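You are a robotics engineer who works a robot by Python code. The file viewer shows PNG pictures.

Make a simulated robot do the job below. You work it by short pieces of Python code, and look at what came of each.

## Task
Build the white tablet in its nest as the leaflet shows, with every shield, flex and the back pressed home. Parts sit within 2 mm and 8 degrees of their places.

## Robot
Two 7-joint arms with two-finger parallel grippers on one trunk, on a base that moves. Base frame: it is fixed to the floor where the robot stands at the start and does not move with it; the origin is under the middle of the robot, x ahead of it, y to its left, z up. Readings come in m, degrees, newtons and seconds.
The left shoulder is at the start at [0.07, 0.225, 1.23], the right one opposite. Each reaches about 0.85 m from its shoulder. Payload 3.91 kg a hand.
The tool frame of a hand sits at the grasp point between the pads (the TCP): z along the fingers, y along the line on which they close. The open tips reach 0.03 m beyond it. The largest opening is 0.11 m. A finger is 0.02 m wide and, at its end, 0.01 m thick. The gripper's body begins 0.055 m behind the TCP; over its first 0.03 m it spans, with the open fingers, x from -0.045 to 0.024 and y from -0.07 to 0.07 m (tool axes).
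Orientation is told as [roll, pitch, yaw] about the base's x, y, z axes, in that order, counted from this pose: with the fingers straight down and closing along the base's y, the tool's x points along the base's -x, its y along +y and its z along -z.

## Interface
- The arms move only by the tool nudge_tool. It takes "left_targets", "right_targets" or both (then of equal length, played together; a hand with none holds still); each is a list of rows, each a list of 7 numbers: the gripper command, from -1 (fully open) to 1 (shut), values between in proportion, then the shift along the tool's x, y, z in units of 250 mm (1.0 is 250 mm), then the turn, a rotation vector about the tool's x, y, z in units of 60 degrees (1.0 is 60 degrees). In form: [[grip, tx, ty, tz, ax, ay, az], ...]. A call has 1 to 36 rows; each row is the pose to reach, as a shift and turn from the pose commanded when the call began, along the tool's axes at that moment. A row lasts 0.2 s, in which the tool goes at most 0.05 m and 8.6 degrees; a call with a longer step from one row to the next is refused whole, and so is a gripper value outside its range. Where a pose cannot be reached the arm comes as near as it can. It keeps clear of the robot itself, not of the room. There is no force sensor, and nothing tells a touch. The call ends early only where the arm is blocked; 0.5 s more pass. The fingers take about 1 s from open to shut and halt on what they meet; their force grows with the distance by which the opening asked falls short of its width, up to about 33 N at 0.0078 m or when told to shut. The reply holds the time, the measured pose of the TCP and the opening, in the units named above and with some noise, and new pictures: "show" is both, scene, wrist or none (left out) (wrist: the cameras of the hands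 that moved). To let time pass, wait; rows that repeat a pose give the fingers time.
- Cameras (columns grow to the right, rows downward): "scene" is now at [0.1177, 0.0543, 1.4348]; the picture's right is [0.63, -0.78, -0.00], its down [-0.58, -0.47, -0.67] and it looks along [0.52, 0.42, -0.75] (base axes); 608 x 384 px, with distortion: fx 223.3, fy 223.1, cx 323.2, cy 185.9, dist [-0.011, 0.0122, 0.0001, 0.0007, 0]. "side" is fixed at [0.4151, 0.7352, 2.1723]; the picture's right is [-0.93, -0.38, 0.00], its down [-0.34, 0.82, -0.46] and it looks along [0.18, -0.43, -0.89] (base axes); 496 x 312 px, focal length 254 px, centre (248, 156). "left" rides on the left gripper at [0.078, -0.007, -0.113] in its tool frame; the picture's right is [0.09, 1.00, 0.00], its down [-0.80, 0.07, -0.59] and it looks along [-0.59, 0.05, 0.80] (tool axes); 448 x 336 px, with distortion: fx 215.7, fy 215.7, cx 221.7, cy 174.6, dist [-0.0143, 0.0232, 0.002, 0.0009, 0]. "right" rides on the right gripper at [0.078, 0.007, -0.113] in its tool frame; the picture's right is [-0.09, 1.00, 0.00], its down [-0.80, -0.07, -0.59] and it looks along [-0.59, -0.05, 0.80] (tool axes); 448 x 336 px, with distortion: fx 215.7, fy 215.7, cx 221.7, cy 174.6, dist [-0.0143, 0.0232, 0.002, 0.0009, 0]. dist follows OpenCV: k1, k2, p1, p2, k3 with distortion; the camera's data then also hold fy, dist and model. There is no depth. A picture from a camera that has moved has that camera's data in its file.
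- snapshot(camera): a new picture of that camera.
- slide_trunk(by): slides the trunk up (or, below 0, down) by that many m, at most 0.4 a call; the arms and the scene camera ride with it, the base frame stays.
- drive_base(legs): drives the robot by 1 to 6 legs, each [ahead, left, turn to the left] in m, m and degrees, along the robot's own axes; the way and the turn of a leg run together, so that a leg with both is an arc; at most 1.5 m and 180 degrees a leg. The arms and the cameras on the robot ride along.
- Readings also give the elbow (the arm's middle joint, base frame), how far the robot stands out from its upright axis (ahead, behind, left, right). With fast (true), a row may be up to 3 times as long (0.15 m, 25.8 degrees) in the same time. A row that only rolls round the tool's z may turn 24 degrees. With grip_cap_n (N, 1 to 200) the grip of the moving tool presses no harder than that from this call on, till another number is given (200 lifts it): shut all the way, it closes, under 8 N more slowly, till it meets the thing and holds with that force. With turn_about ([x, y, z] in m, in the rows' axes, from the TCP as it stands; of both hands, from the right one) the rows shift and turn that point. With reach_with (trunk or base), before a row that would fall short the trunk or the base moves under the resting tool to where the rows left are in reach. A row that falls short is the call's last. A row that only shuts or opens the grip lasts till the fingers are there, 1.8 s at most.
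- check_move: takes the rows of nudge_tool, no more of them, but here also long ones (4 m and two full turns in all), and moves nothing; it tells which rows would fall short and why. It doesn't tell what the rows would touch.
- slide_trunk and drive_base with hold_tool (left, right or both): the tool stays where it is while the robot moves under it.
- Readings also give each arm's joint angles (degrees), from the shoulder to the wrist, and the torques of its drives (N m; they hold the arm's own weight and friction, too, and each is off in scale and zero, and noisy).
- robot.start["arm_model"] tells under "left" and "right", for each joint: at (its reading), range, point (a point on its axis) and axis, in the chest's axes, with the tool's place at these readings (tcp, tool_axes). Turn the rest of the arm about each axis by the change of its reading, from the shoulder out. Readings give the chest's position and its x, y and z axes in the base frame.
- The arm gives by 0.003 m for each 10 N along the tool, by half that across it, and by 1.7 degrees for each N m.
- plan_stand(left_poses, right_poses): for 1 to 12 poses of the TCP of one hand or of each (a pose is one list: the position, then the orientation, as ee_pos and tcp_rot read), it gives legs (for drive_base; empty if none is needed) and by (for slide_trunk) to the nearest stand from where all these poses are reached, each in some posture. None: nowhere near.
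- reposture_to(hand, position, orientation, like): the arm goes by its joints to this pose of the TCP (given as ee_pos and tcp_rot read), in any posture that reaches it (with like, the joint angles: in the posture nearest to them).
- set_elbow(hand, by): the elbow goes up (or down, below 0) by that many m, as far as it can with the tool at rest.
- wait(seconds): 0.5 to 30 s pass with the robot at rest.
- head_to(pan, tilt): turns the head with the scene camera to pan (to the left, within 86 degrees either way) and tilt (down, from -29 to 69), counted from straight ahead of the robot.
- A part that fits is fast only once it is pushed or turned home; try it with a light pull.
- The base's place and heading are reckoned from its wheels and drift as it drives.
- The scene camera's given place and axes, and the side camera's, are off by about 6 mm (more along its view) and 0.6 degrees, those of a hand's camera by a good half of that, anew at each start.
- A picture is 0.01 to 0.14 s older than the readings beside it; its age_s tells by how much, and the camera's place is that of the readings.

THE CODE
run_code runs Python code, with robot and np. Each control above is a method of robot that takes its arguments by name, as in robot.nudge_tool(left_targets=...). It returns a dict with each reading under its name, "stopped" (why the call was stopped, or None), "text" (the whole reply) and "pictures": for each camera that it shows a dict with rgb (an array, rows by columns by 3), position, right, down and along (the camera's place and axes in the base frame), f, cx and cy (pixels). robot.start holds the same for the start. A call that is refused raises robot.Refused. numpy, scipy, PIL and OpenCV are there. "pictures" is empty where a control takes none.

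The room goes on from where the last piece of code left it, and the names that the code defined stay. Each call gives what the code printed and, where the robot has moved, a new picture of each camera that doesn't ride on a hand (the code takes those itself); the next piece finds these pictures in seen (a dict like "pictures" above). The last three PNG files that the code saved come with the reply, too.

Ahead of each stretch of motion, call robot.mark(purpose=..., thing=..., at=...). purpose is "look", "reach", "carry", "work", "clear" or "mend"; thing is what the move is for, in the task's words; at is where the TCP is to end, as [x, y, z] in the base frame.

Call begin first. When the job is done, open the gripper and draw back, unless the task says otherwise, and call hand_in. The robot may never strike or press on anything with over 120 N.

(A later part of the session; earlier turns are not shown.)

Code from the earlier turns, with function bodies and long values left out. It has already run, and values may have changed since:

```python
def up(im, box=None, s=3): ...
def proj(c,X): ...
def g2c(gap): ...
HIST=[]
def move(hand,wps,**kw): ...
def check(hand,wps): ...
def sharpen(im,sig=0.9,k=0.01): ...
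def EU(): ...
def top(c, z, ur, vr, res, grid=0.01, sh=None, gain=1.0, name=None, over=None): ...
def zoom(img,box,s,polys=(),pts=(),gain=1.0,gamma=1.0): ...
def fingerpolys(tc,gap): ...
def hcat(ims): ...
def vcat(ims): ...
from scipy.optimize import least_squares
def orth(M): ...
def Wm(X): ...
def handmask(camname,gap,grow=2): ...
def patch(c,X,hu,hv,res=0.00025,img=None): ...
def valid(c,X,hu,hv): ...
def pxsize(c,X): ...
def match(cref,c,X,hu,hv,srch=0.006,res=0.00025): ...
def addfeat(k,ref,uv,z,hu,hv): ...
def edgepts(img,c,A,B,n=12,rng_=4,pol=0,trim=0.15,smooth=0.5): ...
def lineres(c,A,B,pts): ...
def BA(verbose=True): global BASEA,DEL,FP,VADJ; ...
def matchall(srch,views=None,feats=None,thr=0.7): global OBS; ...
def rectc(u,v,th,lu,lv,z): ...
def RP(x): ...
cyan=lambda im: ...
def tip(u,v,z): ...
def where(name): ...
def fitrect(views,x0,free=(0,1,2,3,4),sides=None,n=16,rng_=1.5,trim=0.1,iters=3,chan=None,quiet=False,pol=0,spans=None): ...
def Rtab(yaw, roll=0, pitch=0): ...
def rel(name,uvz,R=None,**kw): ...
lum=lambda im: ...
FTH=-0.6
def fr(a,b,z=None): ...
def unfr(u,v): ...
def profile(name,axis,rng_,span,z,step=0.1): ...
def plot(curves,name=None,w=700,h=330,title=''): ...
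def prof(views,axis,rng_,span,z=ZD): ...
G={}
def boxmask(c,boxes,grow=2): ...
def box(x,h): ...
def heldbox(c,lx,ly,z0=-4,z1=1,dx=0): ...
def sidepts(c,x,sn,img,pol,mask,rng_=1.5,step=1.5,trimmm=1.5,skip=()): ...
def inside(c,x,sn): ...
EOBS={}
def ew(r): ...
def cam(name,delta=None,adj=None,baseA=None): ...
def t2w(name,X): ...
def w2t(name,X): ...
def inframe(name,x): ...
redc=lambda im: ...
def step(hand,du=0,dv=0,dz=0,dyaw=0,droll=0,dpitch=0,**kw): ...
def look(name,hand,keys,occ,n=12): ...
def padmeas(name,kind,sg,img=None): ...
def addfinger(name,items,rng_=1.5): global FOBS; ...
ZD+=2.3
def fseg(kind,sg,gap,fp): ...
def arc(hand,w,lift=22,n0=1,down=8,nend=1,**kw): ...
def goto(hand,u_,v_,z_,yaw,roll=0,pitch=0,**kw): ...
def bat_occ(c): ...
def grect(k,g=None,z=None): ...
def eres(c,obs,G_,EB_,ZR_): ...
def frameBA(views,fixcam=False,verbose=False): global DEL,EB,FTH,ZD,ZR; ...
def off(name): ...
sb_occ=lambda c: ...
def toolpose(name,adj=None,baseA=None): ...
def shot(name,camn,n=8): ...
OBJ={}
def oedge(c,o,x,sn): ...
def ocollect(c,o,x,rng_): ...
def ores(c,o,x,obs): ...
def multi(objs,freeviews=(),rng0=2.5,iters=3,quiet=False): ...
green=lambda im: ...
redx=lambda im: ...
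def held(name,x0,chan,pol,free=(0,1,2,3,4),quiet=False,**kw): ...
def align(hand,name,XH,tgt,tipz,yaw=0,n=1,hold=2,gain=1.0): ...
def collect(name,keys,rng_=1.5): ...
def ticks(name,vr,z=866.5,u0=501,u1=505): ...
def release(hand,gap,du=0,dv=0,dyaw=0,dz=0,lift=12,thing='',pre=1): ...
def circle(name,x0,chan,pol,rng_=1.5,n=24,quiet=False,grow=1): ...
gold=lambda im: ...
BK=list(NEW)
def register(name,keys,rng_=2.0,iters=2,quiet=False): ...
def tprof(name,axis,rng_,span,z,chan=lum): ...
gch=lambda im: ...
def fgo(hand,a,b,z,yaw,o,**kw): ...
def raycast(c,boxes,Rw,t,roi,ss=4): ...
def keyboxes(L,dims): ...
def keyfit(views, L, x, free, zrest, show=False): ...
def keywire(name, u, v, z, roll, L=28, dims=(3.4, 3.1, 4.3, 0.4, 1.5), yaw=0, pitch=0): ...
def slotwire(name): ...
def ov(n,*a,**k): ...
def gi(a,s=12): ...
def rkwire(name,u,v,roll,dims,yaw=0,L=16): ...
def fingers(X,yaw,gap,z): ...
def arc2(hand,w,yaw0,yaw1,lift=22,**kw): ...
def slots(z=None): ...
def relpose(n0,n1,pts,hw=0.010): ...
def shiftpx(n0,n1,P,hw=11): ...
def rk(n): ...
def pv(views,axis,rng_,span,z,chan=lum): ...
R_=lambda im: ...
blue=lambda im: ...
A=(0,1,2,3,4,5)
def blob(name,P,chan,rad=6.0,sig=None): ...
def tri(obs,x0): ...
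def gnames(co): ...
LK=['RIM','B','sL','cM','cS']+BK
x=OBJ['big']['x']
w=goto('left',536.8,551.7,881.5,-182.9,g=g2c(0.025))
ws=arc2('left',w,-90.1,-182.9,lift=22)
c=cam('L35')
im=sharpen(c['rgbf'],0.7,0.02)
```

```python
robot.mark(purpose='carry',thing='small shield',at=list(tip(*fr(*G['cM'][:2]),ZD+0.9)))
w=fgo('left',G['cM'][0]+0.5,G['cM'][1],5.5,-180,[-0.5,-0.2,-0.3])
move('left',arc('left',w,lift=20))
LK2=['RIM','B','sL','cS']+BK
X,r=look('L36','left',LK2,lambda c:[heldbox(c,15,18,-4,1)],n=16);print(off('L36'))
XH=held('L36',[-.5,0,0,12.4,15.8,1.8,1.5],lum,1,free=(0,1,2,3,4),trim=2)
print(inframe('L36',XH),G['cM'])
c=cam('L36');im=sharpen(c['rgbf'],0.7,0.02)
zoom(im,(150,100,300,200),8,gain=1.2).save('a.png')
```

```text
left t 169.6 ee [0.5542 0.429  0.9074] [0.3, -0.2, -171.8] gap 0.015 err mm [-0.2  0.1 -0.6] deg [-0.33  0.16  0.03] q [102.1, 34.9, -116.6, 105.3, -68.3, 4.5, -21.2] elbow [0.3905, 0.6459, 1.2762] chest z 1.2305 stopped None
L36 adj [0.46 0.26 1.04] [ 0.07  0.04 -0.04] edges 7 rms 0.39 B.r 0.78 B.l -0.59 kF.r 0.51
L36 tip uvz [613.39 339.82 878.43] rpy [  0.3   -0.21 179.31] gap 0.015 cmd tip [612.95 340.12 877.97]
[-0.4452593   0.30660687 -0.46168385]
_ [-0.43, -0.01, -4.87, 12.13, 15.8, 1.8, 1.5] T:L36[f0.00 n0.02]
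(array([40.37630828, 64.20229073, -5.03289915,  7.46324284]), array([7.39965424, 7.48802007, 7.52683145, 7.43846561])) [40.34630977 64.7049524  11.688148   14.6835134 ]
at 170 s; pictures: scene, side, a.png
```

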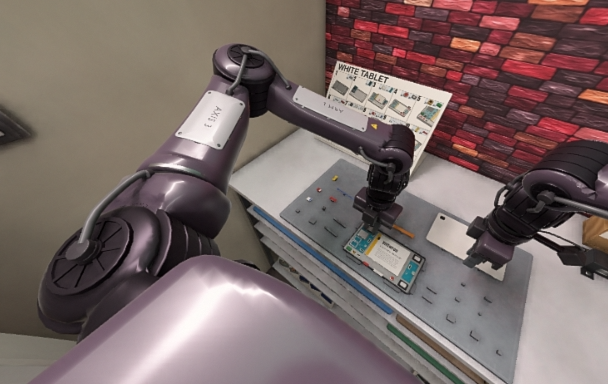

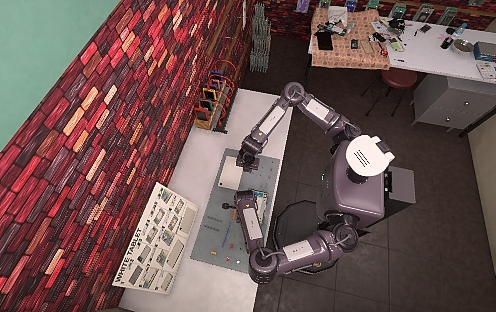

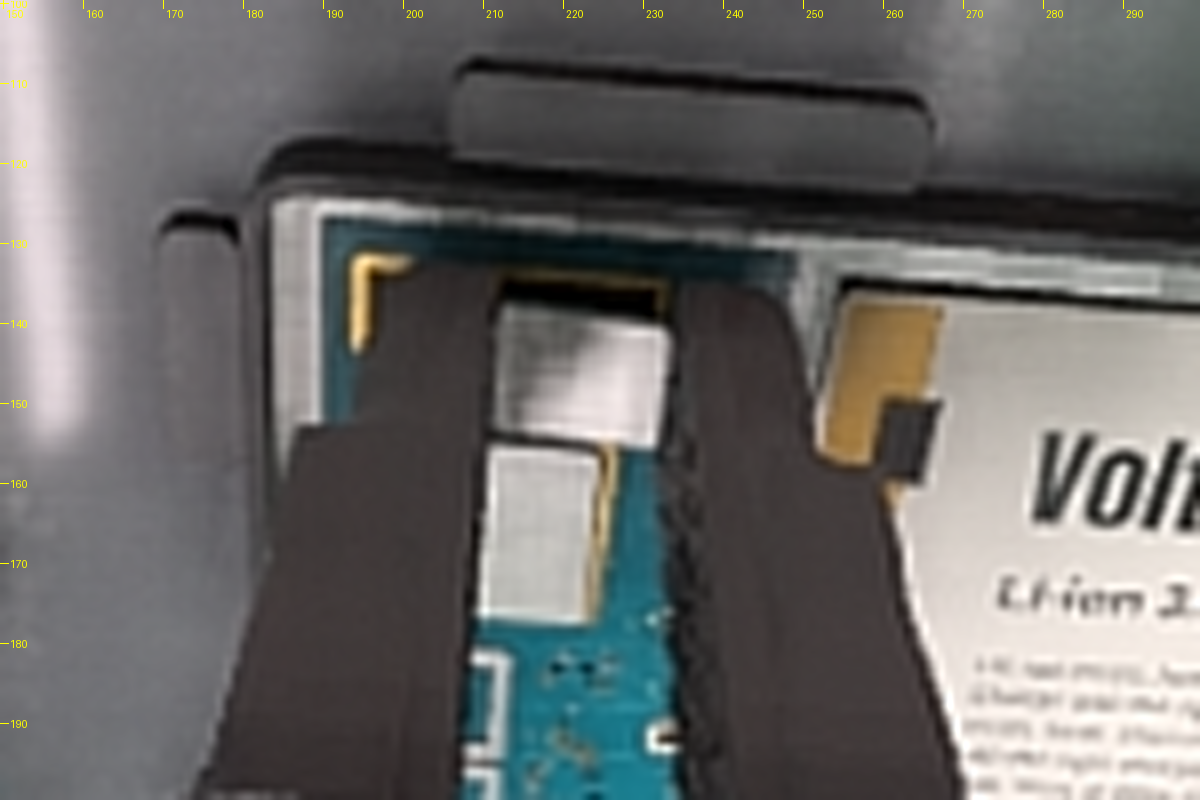

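```python
def rectpoly(x): return RP(x)
XH=np.array([-.5,0,-1,12.5,15.6,1.8,1.5])
Pw=t2w('L36',RP(XH)*1e3)/1e3
def gpolys(keys): return [RP(grect(k)) for k in keys]
a=top(c,(ZD-.7)/1e3,(0.59,0.64),(0.31,0.375),0.00008,grid=0.01,gain=1.3,over=gpolys(['cM','cS','b1','B'])+[Pw])
a.save('a.png');print(inframe('L36',XH))
print([ (ob[0],ob[1]) for ob in EOBS['L36']])
```

```text
(array([40.30290965, 64.20877231, -1.15939902,  7.46347858]), array([7.39932144, 7.48299649, 7.52763573, 7.44396068]))
[('RIM', 'far'), ('RIM', 'right'), ('RIM', 'left'), ('B', 'far'), ('B', 'right'), ('B', 'left'), ('kF', 'right')]
at 170 s; pictures: a.png
```

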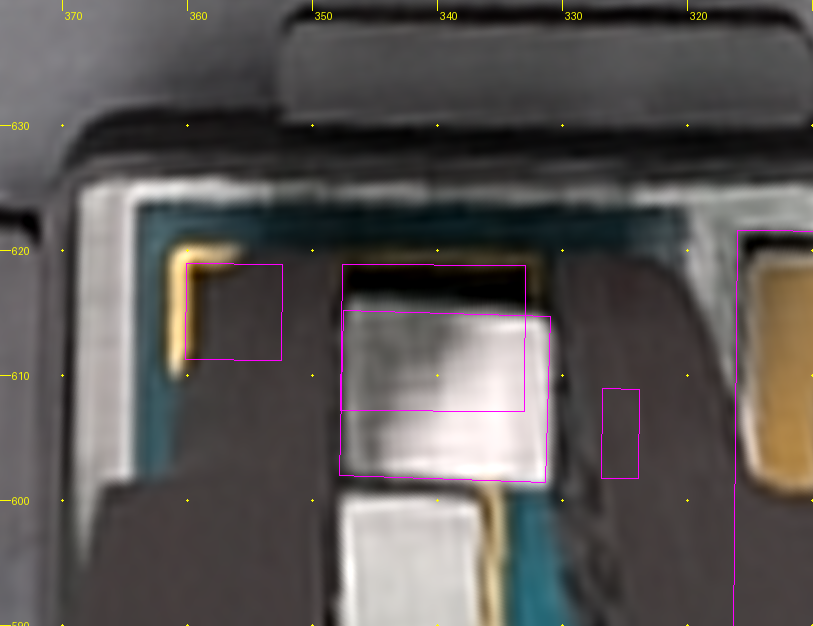

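```python
move('left',[step('left',0.0,0.3,-4.7,0.3,n=2,hold=1)])
X,r=look('L37','left',LK2,lambda c:[heldbox(c,15,18,-4,1)],n=16);print(off('L37'))
c=cam('L37');Pw=t2w('L37',RP(XH)*1e3)/1e3
top(c,(ZD-.7)/1e3,(0.59,0.64),(0.31,0.375),0.00008,grid=0.01,gain=1.3,over=gpolys(['cM','cS','b1','B'])+[Pw],name='a.png');print(inframe('L37',XH))
for h in HIST[-2:]: print(h[4]['left_joint torques'])
```

```text
left t 170.3 ee [0.5531 0.4282 0.903 ] [0.0, 0.3, -171.4] gap 0.015 err mm [-1.3 -1.  -0.3] deg [ 0.04 -0.3   0.13] q [101.6, 34.7, -116.8, 105.2, -68.0, 3.5, -20.6] elbow [0.3884, 0.6407, 1.2761] chest z 1.2305 stopped None
L37 adj [1.49 0.1  1.  ] [ 0.36  0.   -0.21] edges 7 rms 0.28 RIM.l 0.50 B.r 1.35
L37 tip uvz [614.2  339.95 874.84] rpy [ -0.36   0.32 179.62] gap 0.015 cmd tip [612.95 340.42 873.27]
[-1.25568645  0.47655438 -1.57016274]
(array([41.0955422 , 64.32281356, -0.84995145,  3.8673325 ]), array([3.9509127 , 3.85155437, 3.7837523 , 3.88311064]))
[16.0, -0.19, 8.34, -0.78, 0.0, -0.18, -0.08]
[15.46, -0.7, 8.2, -0.95, 0.08, -0.16, -0.1]
at 170 s; pictures: scene, side, a.png
```

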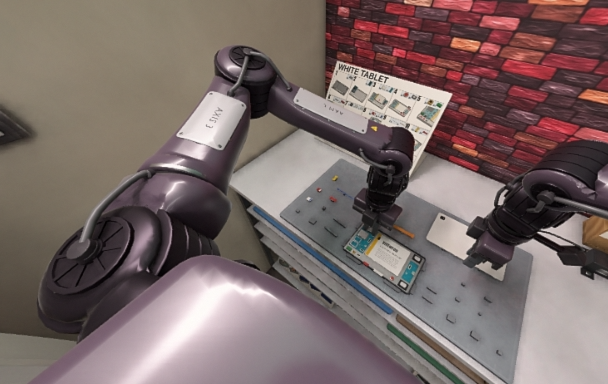

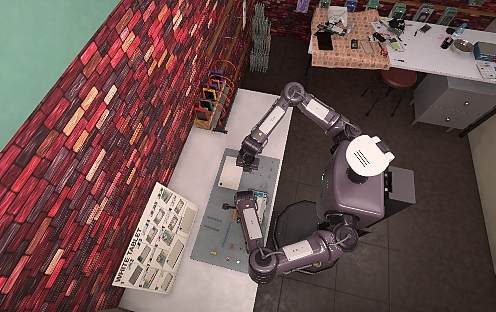

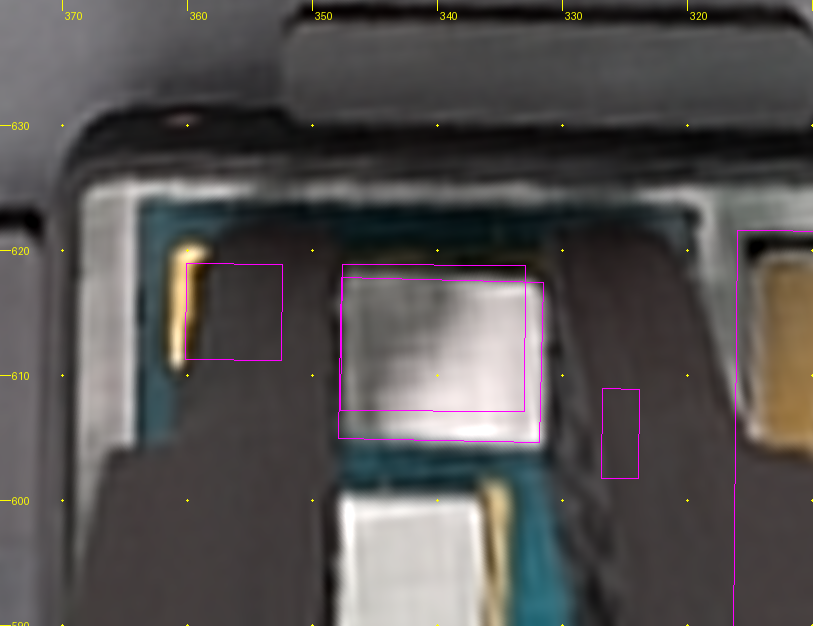

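```python
robot.mark(purpose='clear',thing='small shield',at=list(tip(*fr(*G['cM'][:2]),ZD+0.9)))
w=step('left',-0.4,0.2,-0.3)
move('left',[dict(w,n=1),dict(w,g=g2c(0.0195),gnow=True,hold=3)])
X,r=look('L38','left',LK2,lambda c:[heldbox(c,15,18,-4,3)],n=16);print(off('L38'))
c=cam('L38')
top(c,(ZD+.7)/1e3,(0.59,0.64),(0.31,0.375),0.00008,grid=0.01,gain=1.3,over=gpolys(['cM','cS','b1','B']),name='a.png')
for h in HIST[-2:]: print(h[4]['left_joint torques'])
```

```text
left t 171.6 ee [0.5536 0.4284 0.9021] [0.0, 0.2, -171.4] gap 0.0192 err mm [-0.4 -1.  -0.9] deg [ 0.03 -0.2   0.13] q [101.6, 34.7, -116.7, 105.5, -68.0, 3.5, -20.5] elbow [0.3884, 0.6407, 1.2761] chest z 1.2305 stopped None
L38 adj [-0.07 -0.27  0.65] [-0.11  0.04 -0.05] edges 9 rms 0.23 kF.r 0.32 kN.f 0.41
L38 tip uvz [612.48 340.07 873.92] rpy [  0.12   0.14 179.79] gap 0.0192 cmd tip [612.55 340.62 872.97]
[ 0.06130153  0.55543327 -0.95592028]
[15.46, -0.7, 8.2, -0.95, 0.08, -0.16, -0.1]
[15.53, -0.43, 8.49, -1.07, 0.07, -0.13, -0.11]
at 172 s; pictures: scene, side, a.png
```

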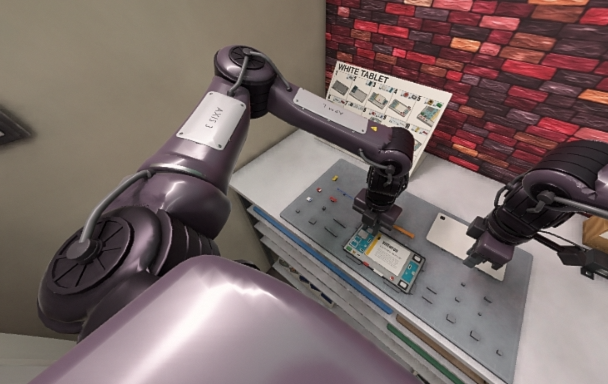

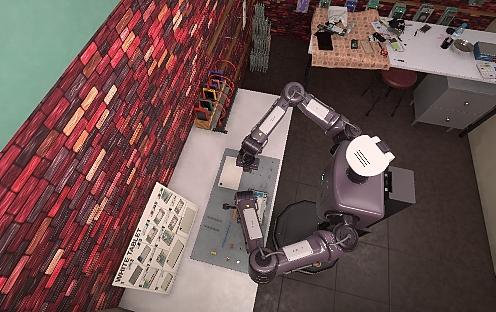

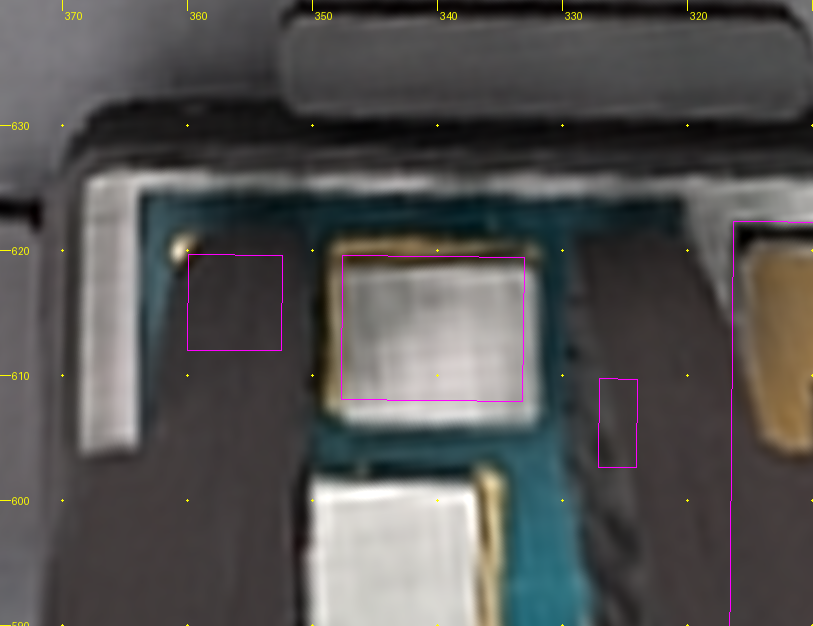

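```python
dark=lambda im:-lum(im)
x=fitrect(['L2'],[592.2,490.5,3,8.7,8.7,877],chan=lum,pol=-1);x=fitrect(['L3'],[591.6,490.5,3,8.7,8.7,877],chan=lum,pol=-1)
w=goto('left',591.6,490.6,884.5,-90+x[2],g=g2c(0.0185))
w.pop('g')
ws=arc2('left',w,-180.2,-90+x[2],lift=22);check('left',ws)
robot.mark(purpose='reach',thing='rear camera',at=list(tip(591.6,490.6,875.6)))
move('left',ws)
shot('L39','left',24);X,r=where('L39');print(off('L39'))
c=cam('L39');im=sharpen(c['rgbf'],0.7,0.02)
c2=cam('L34');im2=sharpen(c2['rgbf'],0.7,0.02)
hcat([zoom(im,(206,122,238,154),20,gain=2.0,gamma=.8),zoom(im2,(308,52,340,84),20,gain=2.0,gamma=.8)]).save('a.png')
```

```text
[592.3, 490.56, 4.16, 9.89, 9.51, 877.0] L2.f:16 0.00/0.39 L2.r:16 -0.03/0.30 L2.n:16 0.02/0.13 L2.l:16 0.00/0.06
[591.69, 490.72, 4.8, 9.8, 9.39, 877.0] L3.f:16 0.01/0.29 L3.r:16 0.01/0.28 L3.n:16 -0.03/0.16 L3.l:16 -0.00/0.08
16 every row is in reach
left t 175.2 ee [0.51   0.575  0.9137] [0.0, -0.1, -76.7] gap 0.0192 err mm [-0.6  0.6 -0.8] deg [-0.1  -0.02 -0.2 ] q [98.9, 62.7, -111.9, 110.0, -75.3, -1.0, 51.4] elbow [0.2781, 0.7302, 1.2548] chest z 1.2374 stopped None
L39 tip uvz [591.86 491.64 883.49] rpy [ -0.02  -0.12 -85.36] gap 0.0192 cmd tip [591.6 490.6 884.5]
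[-0.2612813  -1.04206113  1.00616015]
at 175 s; pictures: scene, side, a.png
```

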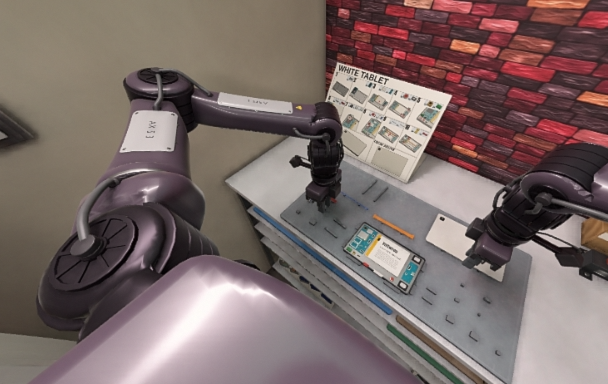

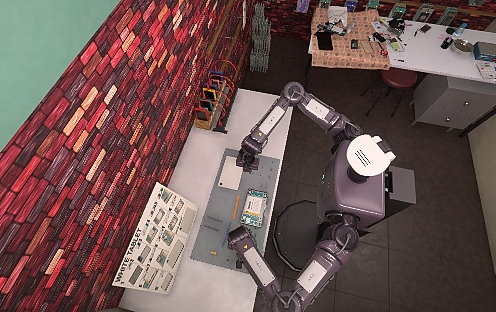

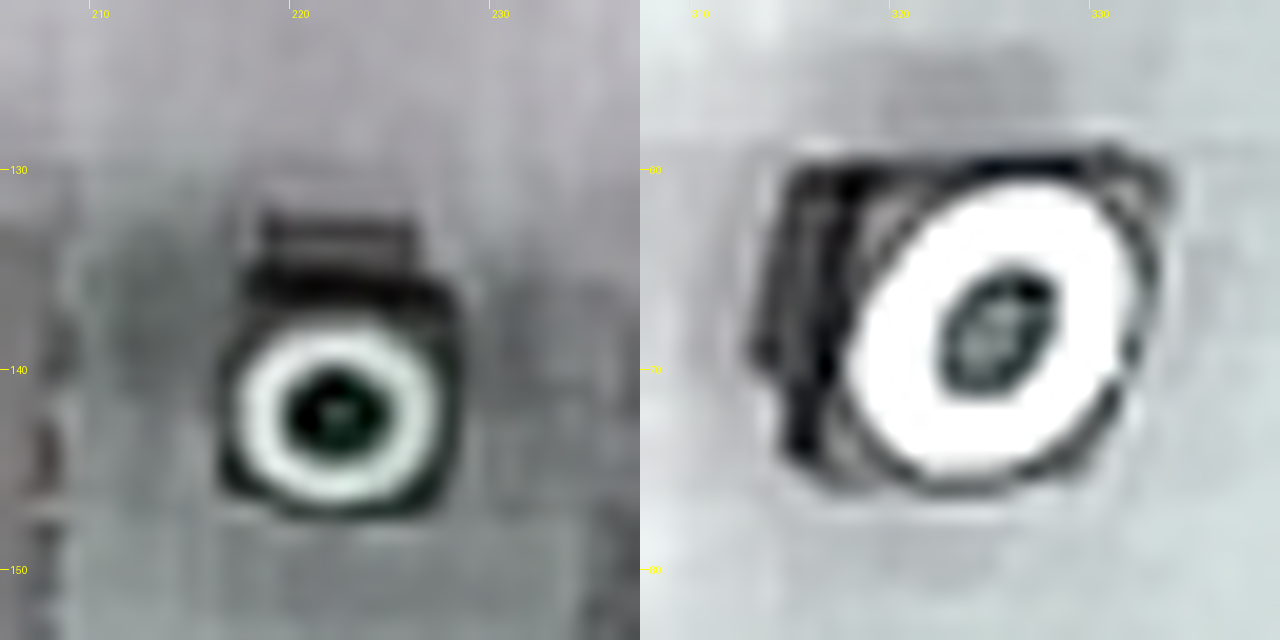

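```python
vv=['L1','L2','L3','L26','L27','L28','L29','L30','L34','L35','L39']
lens={v:blob(v,[591.7,490.6,877.5],lum) for v in vv}
for v in vv: print(v,lens[v][1].round(2),end='; ')
print();print(tri({v:lens[v][0] for v in vv},[591.5,491,879]))
print(lens['L39'][0])
def wire(name,x,h): 
    c=cam(name);Pp=RP(x);return [proj(c,Wm(Pp)),proj(c,Wm(Pp-[0,0,h/1e3]))]
d=lens['L39'][1]
hcat([zoom(im,(206,122,238,154),20,gain=2.0,gamma=.8,polys=wire('L39',[591.7+d[0],490.6+d[1],4.6,9,9,877.5-s_],h_)) for s_,h_ in ((0.3,3),(0.9,2.4))]).save('a.png')
```

```text
L1 [0.6 0.6]; L2 [0.7 0.1]; L3 [0.2 0.2]; L26 [ 0.2 -0.1]; L27 [-0.2 -0.2]; L28 [-0.2  0.6]; L29 [ 1.  -0.2]; L30 [-0.5 -0.2]; L34 [-0.7 -0.8]; L35 [-0.6 -0.9]; L39 [0.7 0.5]; 
(array([591.67, 490.89, 878.58]), array([-0.7,  0.4, -0.9, -0.3,  0. , -0. , -0.3,  0.2,  0.1,  0.2,  0.4,  1.1, -0.7,  0.1,  1.2,  0.3, -0.7, -0.9, -0.9, -0.8, -1. ,  0.8]))
[222.37468901 142.28306381]
at 175 s; pictures: a.png
```

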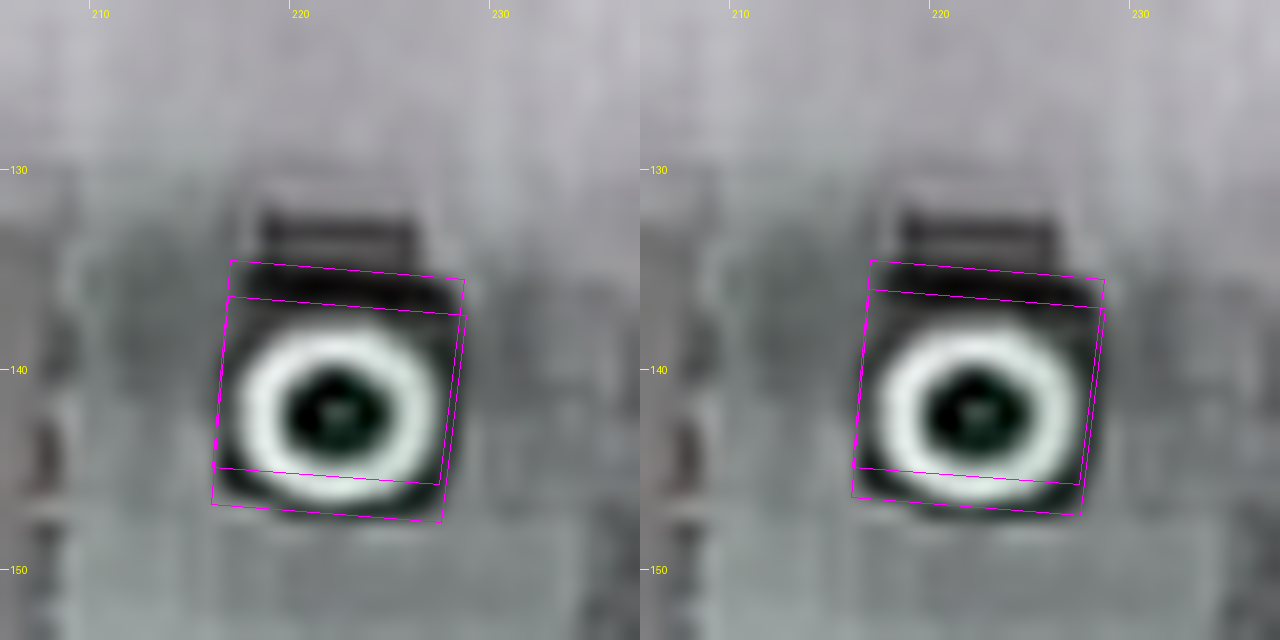

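```python
move('left',[step('left',0.4,-0.1,-9.3,n=2,hold=1)])
shot('L40','left',24);X,r=where('L40');print(off('L40'))
q,d=blob('L40',[591.7,490.6,877.8],lum);print('ring rel',np.array([591.7,490.6])+d-X[:2])
obs=[(p,shiftpx('L39','L40',p)) for p in [[592,551,875],[642,551,875],[537,551,874.4],[536.5,491,874.4],[638,491,876],[591.7,490.6,877.8]]];obs=[(p,o) for p,o in obs if o is not None]
c1=cam('L40')
def res(d):
    cc=dict(c1);cc['position']=c1['position']+Wm(d/1e3);return np.concatenate([proj(cc,Wm(np.array([p])/1e3))[0]-o[0] for p,o in obs])
s=least_squares(res,np.zeros(3));print('camera shift vs reading',s.x.round(2),'rms',np.sqrt((s.fun**2).mean()).round(2),len(obs))
```

```text
left t 175.8 ee [0.5113 0.5745 0.9056] [0.0, -0.1, -76.7] gap 0.0192 err mm [0.3 0.1 0.4] deg [-0.1  -0.02 -0.2 ] q [97.7, 62.1, -112.2, 109.2, -74.1, -1.8, 51.0] elbow [0.2779, 0.7281, 1.2502] chest z 1.2374 stopped None
L40 tip uvz [592.04 490.6  875.2 ] rpy [ -0.01  -0.13 -85.48] gap 0.0192 cmd tip [592.  490.5 875.2]
[-0.03968006 -0.10301274  0.00038324]
ring rel [-0.73968006 -0.30301274]
camera shift vs reading [ 1.17  0.68 -0.43] rms 0.28 6
at 176 s; pictures: scene, side
```

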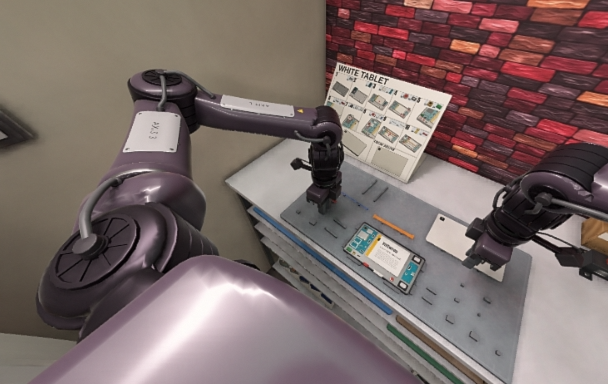

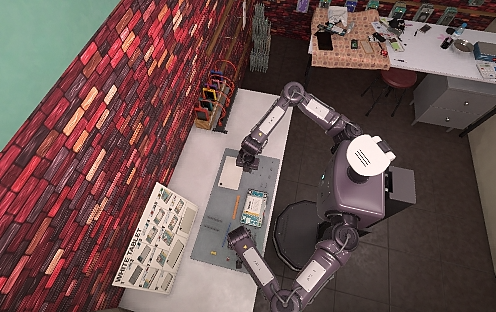

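```python
move('left',[step('left',-0.5,0,0,g=1.0,gnow=True),dict(g=1.0,hold=2)],grip_cap_n=8)
shot('L41','left',16);X,r=where('L41')
q,d=blob('T:L41',[0,0,2.8],lum);print('ring in hand',d)
if 0.0075<cam('L41')['gap']<0.0095:
    robot.mark(purpose='carry',thing='rear camera',at=list(tip(*fr(*G['cS'][:2]),ZD+3.4)))
    t=fr(*G['cS'][:2]);w=goto('left',t[0]-0.5,t[1]-d[1]-0.1,ZD+8.0,-90+FTH,0,-7)
    move('left',arc('left',w,lift=20))
    LK3=['RIM','B','sL']+BK
    X,r=look('L42','left',LK3,lambda c:[heldbox(c,11,11,-4,2)],n=16);print(off('L42'))
    q,d=blob('T:L42',[0,0,2.8],lum);print('ring in hand',d)
    XH=np.array([d[0],d[1],0,9,9,-0.9]);print(inframe('L42',XH),G['cS'])
    c=cam('L42');im=sharpen(c['rgbf'],0.7,0.02)
    zoom(im,(150,100,300,200),8,gain=1.2).save('a.png')
```

```text
left t 177.8 ee [0.5097 0.575  0.9044] [-0.3, -0.2, -76.4] gap 0.0082 err mm [-0.8  0.7 -0.8] deg [-0.26  0.24  0.1 ] q [98.9, 62.0, -114.0, 109.1, -73.2, -1.2, 51.4] elbow [0.2796, 0.7272, 1.2528] chest z 1.2373 stopped None
L41 tip uvz [590.82 491.5  874.85] rpy [ -0.21  -0.22 -85.14] gap 0.0082 cmd tip [591.5 490.5 875.2]
ring in hand [ 0.2 -0.9]
left t 179.9 ee [0.5487 0.4458 0.91  ] [7.0, 0.0, -81.6] gap 0.0082 err mm [-1.2  0.4 -0.5] deg [-0.06 -0.01  0.23] q [100.5, 41.2, -114.0, 111.9, -68.7, -5.8, 69.1] elbow [0.369, 0.6683, 1.2684] chest z 1.2324 stopped None
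L42 adj [0.44 1.09 1.57] [-0.48 -0.22  0.07] edges 28 rms 0.16 B.n 1.20 B.l -0.50 sL.r -0.35 b4.r 0.31 dC.f 0.33 dC.r 0.36
L42 tip uvz [614.96 357.61 881.99] rpy [  7.15  -0.54 -90.37] gap 0.0082 cmd tip [614.57 357.09 880.77]
[-0.39278789 -0.51673534 -1.22380187]
ring in hand [ 0.2 -0.7]
(array([42.51135643, 81.29886367,  0.23121707,  8.36235037]), array([8.87994969, 8.96499427, 7.84475105, 7.75970647])) [42.31831733 80.6904663   7.68377401  7.64486701]
at 180 s; pictures: scene, side, a.png
```

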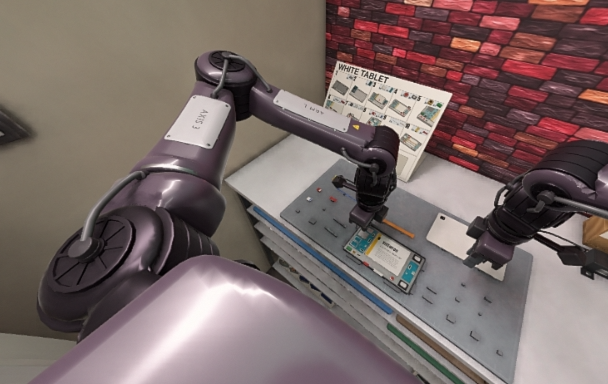

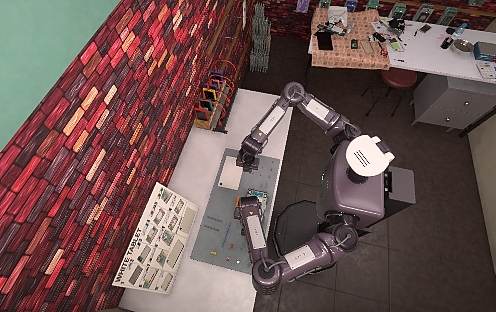

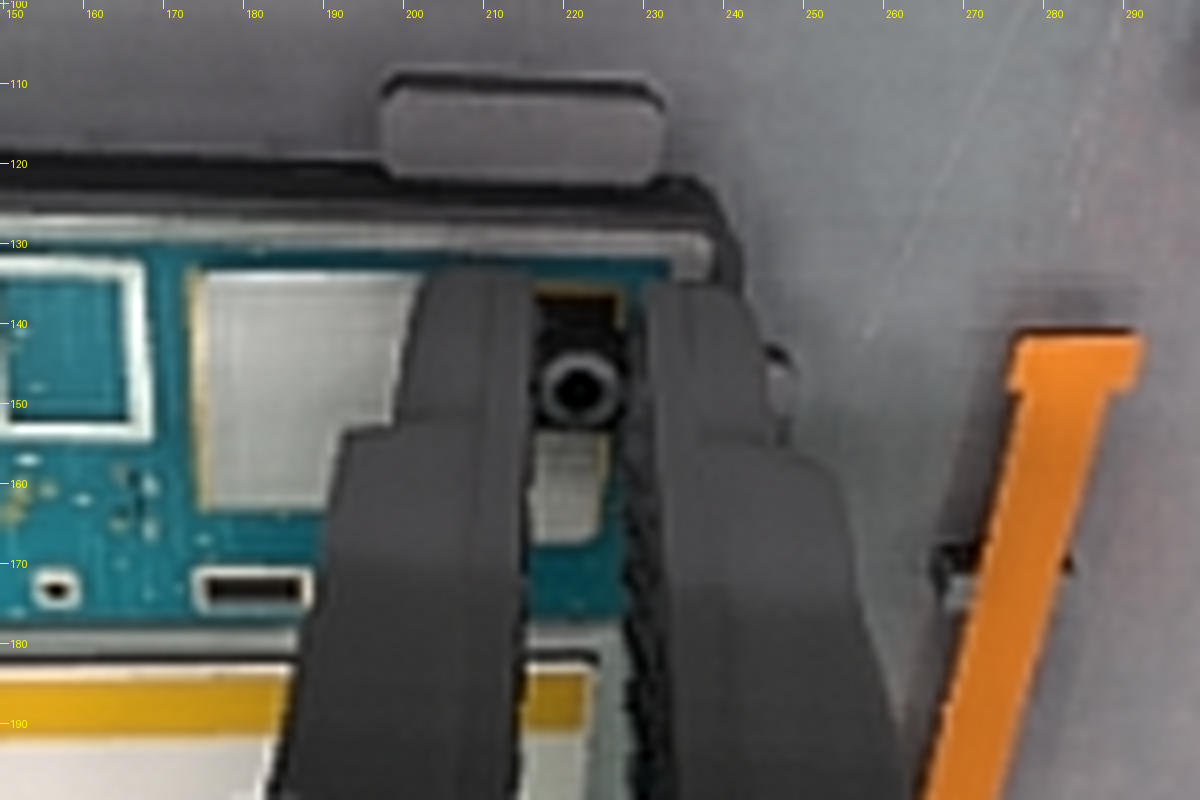

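```python
move('left',[step('left',-0.1,-0.4,-5.0,0,n=2,hold=1)])
LK3=['RIM','sL']+BK
X,r=look('L43','left',LK3,lambda c:[heldbox(c,11,11,-4,2)],n=16);print(off('L43'))
q,d=blob('T:L43',[0,0,2.8],lum);print('ring in hand',d)
XH=np.array([d[0],d[1],0,9,9,-0.9]);print(inframe('L43',XH),G['cS'])
for h in HIST[-2:]: print(h[4]['left_joint torques'])
c=cam('L43');im=sharpen(c['rgbf'],0.7,0.02)
zoom(im,(180,115,260,180),12,gain=1.4).save('a.png')
```

```text
left t 180.5 ee [0.5492 0.4433 0.9069] [7.0, 0.0, -81.6] gap 0.0082 err mm [-0.6 -1.7  1.4] deg [-0.06 -0.01  0.23] q [99.9, 41.0, -114.2, 111.6, -68.2, -6.2, 68.9] elbow [0.3713, 0.667, 1.2609] chest z 1.2324 stopped None
L43 adj [0.84 1.69 0.32] [-0.25 -0.03  0.14] edges 26 rms 0.15 b4.f 0.32
L43 tip uvz [615.13 357.16 877.47] rpy [  6.97  -0.33 -90.26] gap 0.0082 cmd tip [614.47 356.69 875.77]
[-0.65957854 -0.4629599  -1.7057997 ]
ring in hand [ 0.2 -0.7]
(array([42.68086719, 80.85034209,  0.31007264,  3.84079923]), array([4.36038339, 4.41284946, 3.32121508, 3.26874901])) [42.31831733 80.6904663   7.68377401  7.64486701]
[14.56, -0.15, 8.3, -0.13, 0.18, -0.25, -0.09]
[14.58, -0.6, 8.31, -0.74, 0.14, -0.31, -0.13]
at 181 s; pictures: scene, side, a.png
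```

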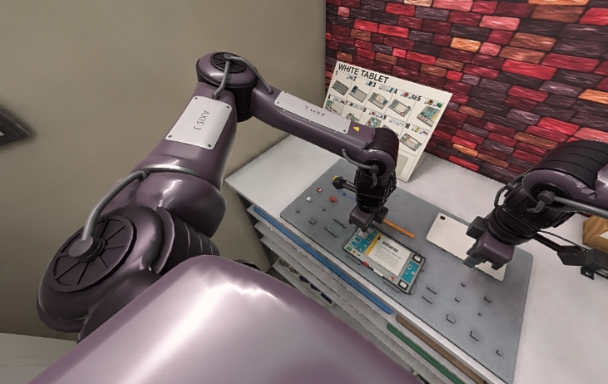

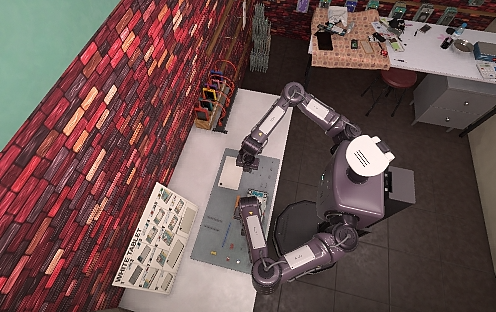

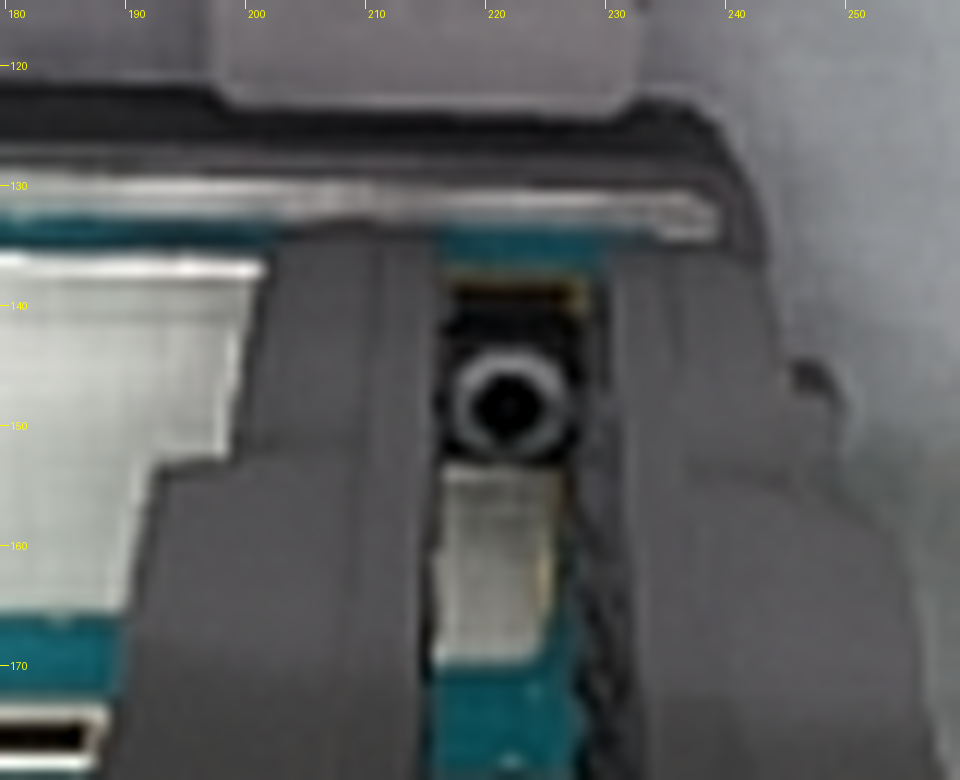

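```python
w=step('left',-0.3,-0.1,-1.3)
move('left',[dict(w,n=1,hold=1)])
robot.mark(purpose='clear',thing='rear camera',at=list(tip(*fr(*G['cS'][:2]),ZD+3.4)))
move('left',[dict(g=g2c(0.0118),gnow=True,hold=3)])
X,r=look('L44','left',LK3,lambda c:[heldbox(c,11,11,-4,5)],n=16);print(off('L44'))
t=fr(*G['cS'][:2]);q,d=blob('L44',[t[0],t[1],ZD+2.8],lum);print('ring offset',d)
for h in HIST[-3:]: print(h[4]['left_joint torques'])
c=cam('L44');im=sharpen(c['rgbf'],0.7,0.02)
zoom(im,(190,120,250,175),14,gain=2,gamma=.8).save('a.png')
```

```text
left t 181.0 ee [0.5492 0.4445 0.9054] [7.1, 0.0, -81.6] gap 0.0082 err mm [-0.3 -0.3  1.2] deg [-0.05 -0.11  0.23] q [99.8, 41.2, -114.3, 111.6, -68.1, -6.3, 68.8] elbow [0.3708, 0.6674, 1.2667] chest z 1.2324 stopped None
left t 182.0 ee [0.5488 0.4448 0.9051] [7.0, 0.0, -81.6] gap 0.0121 err mm [-0.7 -0.   0.9] deg [-0.06 -0.01  0.23] q [99.8, 41.0, -114.2, 111.6, -68.2, -6.3, 68.9] elbow [0.3707, 0.6663, 1.2619] chest z 1.2315 stopped None
L44 adj [1.   0.72 1.84] [0.06 0.51 0.07] edges 26 rms 0.14 b4.f 0.39
L44 tip uvz [614.14 357.32 877.02] rpy [  6.52   0.05 -90.34] gap 0.0121 cmd tip [614.17 356.59 874.47]
[ 0.02304511 -0.72418798 -2.55268099]
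ring offset [-0.6 -1.2]
[14.58, -0.6, 8.31, -0.74, 0.14, -0.31, -0.13]
[14.35, -0.15, 7.83, -0.34, 0.05, -0.17, -0.13]
[13.97, -0.86, 8.27, -0.73, 0.38, -0.29, -0.13]
at 182 s; pictures: scene, side, a.png
```

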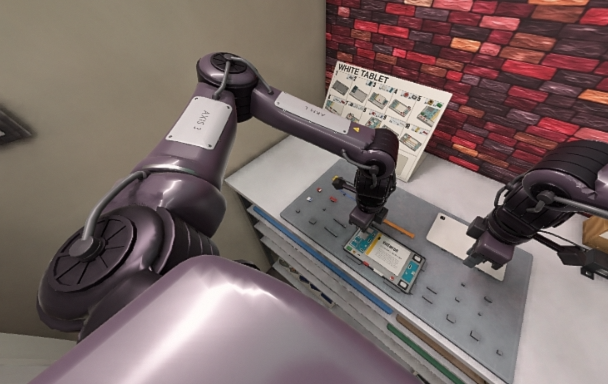

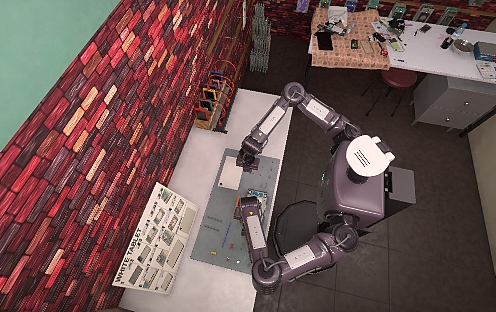

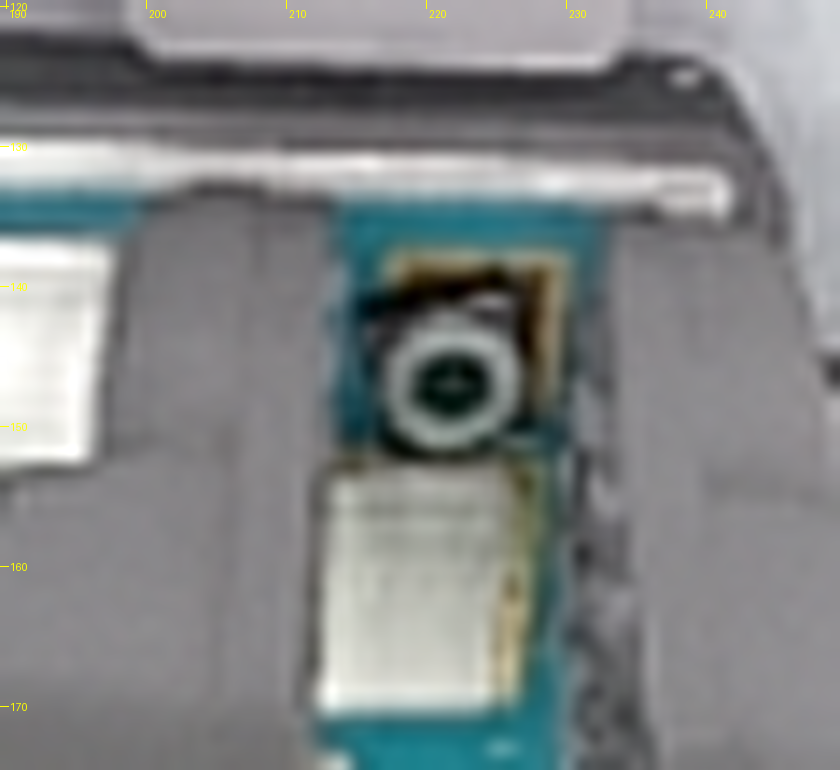

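```python
robot.mark(purpose='work',thing='big shield',at=list(tip(*fr(*G['cB'][:2]),ZD+0.5)))
o=[-0.3,-0.4,-0.8]
move('left',[step('left',-0.8,0,8,n=2),fgo('left',G['cB'][0]+5,G['cB'][1]+1,10,-90,o,g=1.0,gnow=True,n=2),fgo('left',G['cB'][0]+.2,G['cB'][1]+.5,4,-90,o,n=2,hold=1)])
X,r=look('L45','left',LK3,lambda c:[],n=24);print(off('L45'))
c=cam('L45');im=sharpen(c['rgbf'],0.7,0.02)
zoom(im,(180,110,290,185),10,gain=1.3).save('a.png')
top(c,(ZD+1.5)/1e3,(0.595,0.63),(0.325,0.37),0.00006,grid=0.005,gain=1.5,over=gpolys(['cM','cS']),name='b.png')
```

```text
left t 184.0 ee [0.5302 0.4341 0.9063] [0.1, -0.1, -81.7] gap 0.0 err mm [-0.3  0.2  0.3] deg [-0.08 -0.11  0.13] q [99.1, 39.2, -112.7, 110.4, -71.5, 0.5, 69.9] elbow [0.3754, 0.6594, 1.2627] chest z 1.2315 stopped None
L45 adj [ 1.01 -0.3  -0.32] [-0.13  1.54 -0.13] edges 23 rms 0.24 sL.n 0.41 b4.f 0.57 b4.n -0.31
L45 tip uvz [590.   348.47 876.34] rpy [ -1.52  -0.04 -90.62] gap 0.0 cmd tip [590.02 348.65 875.97]
[ 0.02200462  0.18200143 -0.37061821]
at 184 s; pictures: scene, side, a.png, b.png
```

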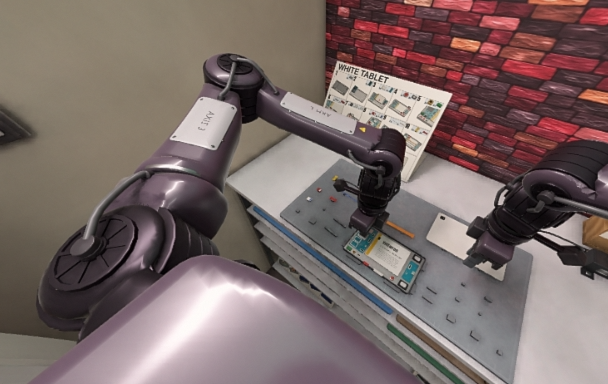

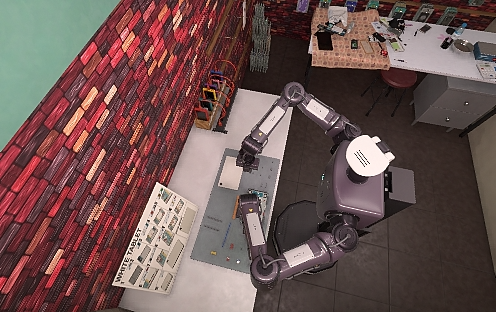

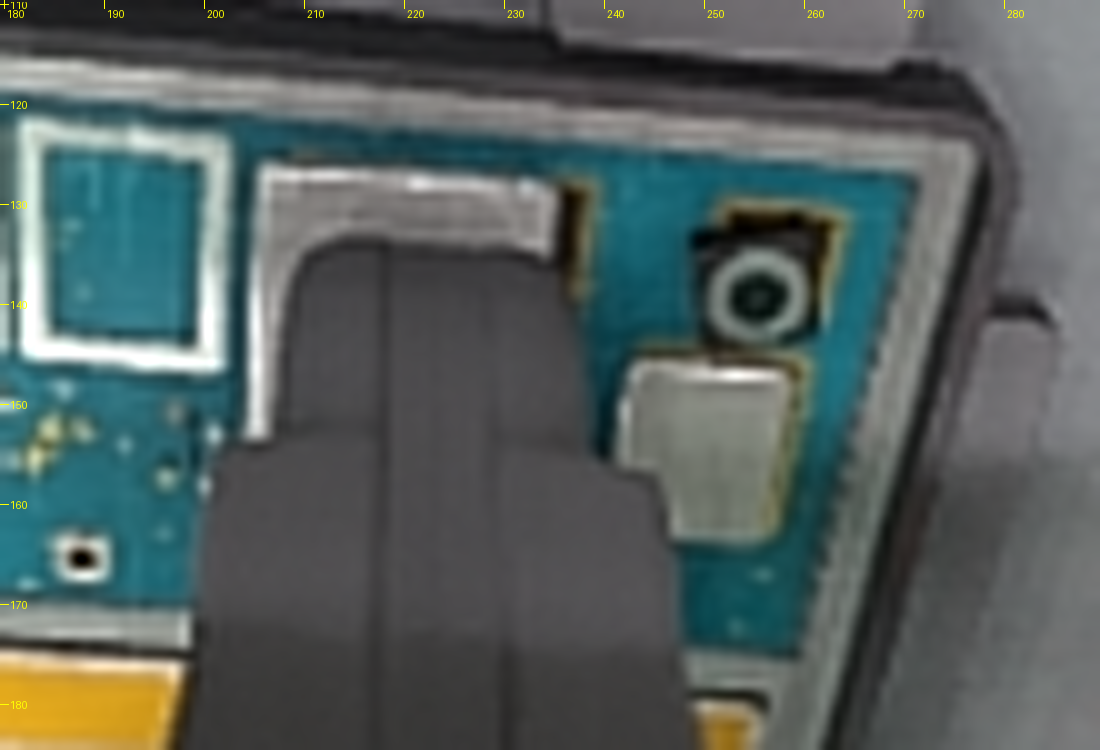

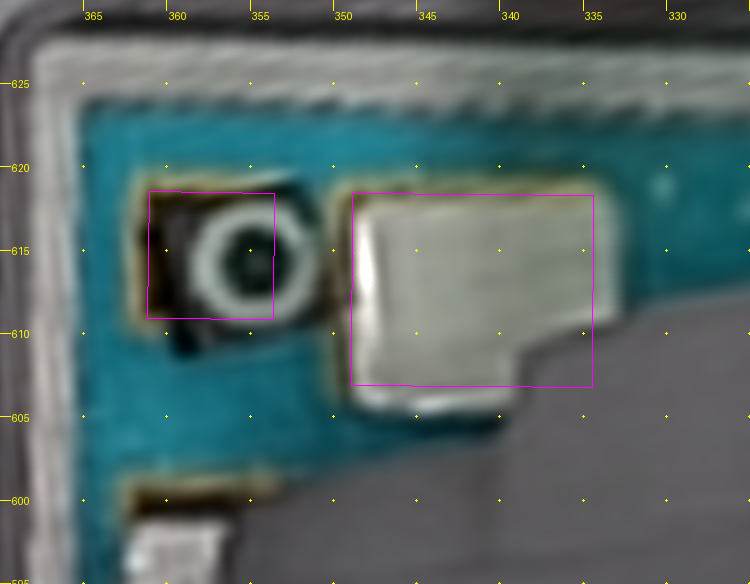

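```python
robot.mark(purpose='mend',thing='big shield',at=list(tip(*fr(G['cB'][0]+2,G['cB'][1]),ZD+0.8)))
move('left',[step('left',-0.5,0,-3.4,n=3,hold=1)])
def bs(n):
    X,r=look(n,'left',LK3,lambda c:[],n=16);print(off(n))
    for h in HIST[-3:]: print(h[4]['left_joint torques'])
    c=cam(n);im=sharpen(c['rgbf'],0.7,0.02)
    zoom(im,(190,115,275,172),14,gain=1.3).save('a.png')
bs('L46')
```

```text
left t 184.9 ee [0.5304 0.4332 0.9033] [0.2, -0.2, -81.7] gap 0.0 err mm [ 0.4 -0.6  0.7] deg [-0.17 -0.23  0.13] q [98.7, 39.2, -112.9, 110.3, -71.2, 0.2, 69.8] elbow [0.3786, 0.6605, 1.261] chest z 1.2315 stopped None
L46 adj [ 1.01 -0.01  0.07] [-0.19  1.42 -0.06] edges 22 rms 0.18 sL.n 0.37 b4.f 0.63 b4.r 0.33 b4.n -0.31
L46 tip uvz [589.87 348.95 873.49] rpy [ -1.33  -0.14 -90.51] gap 0.0 cmd tip [589.52 348.65 872.57]
[-0.35201355 -0.29562039 -0.92657797]
[13.97, -0.86, 8.27, -0.73, 0.38, -0.29, -0.13]
[15.2, -0.05, 8.24, -0.46, -0.04, -0.11, -0.11]
[14.25, -0.07, 7.89, 0.07, -0.09, -0.05, -0.14]
at 185 s; pictures: scene, side, a.png
```

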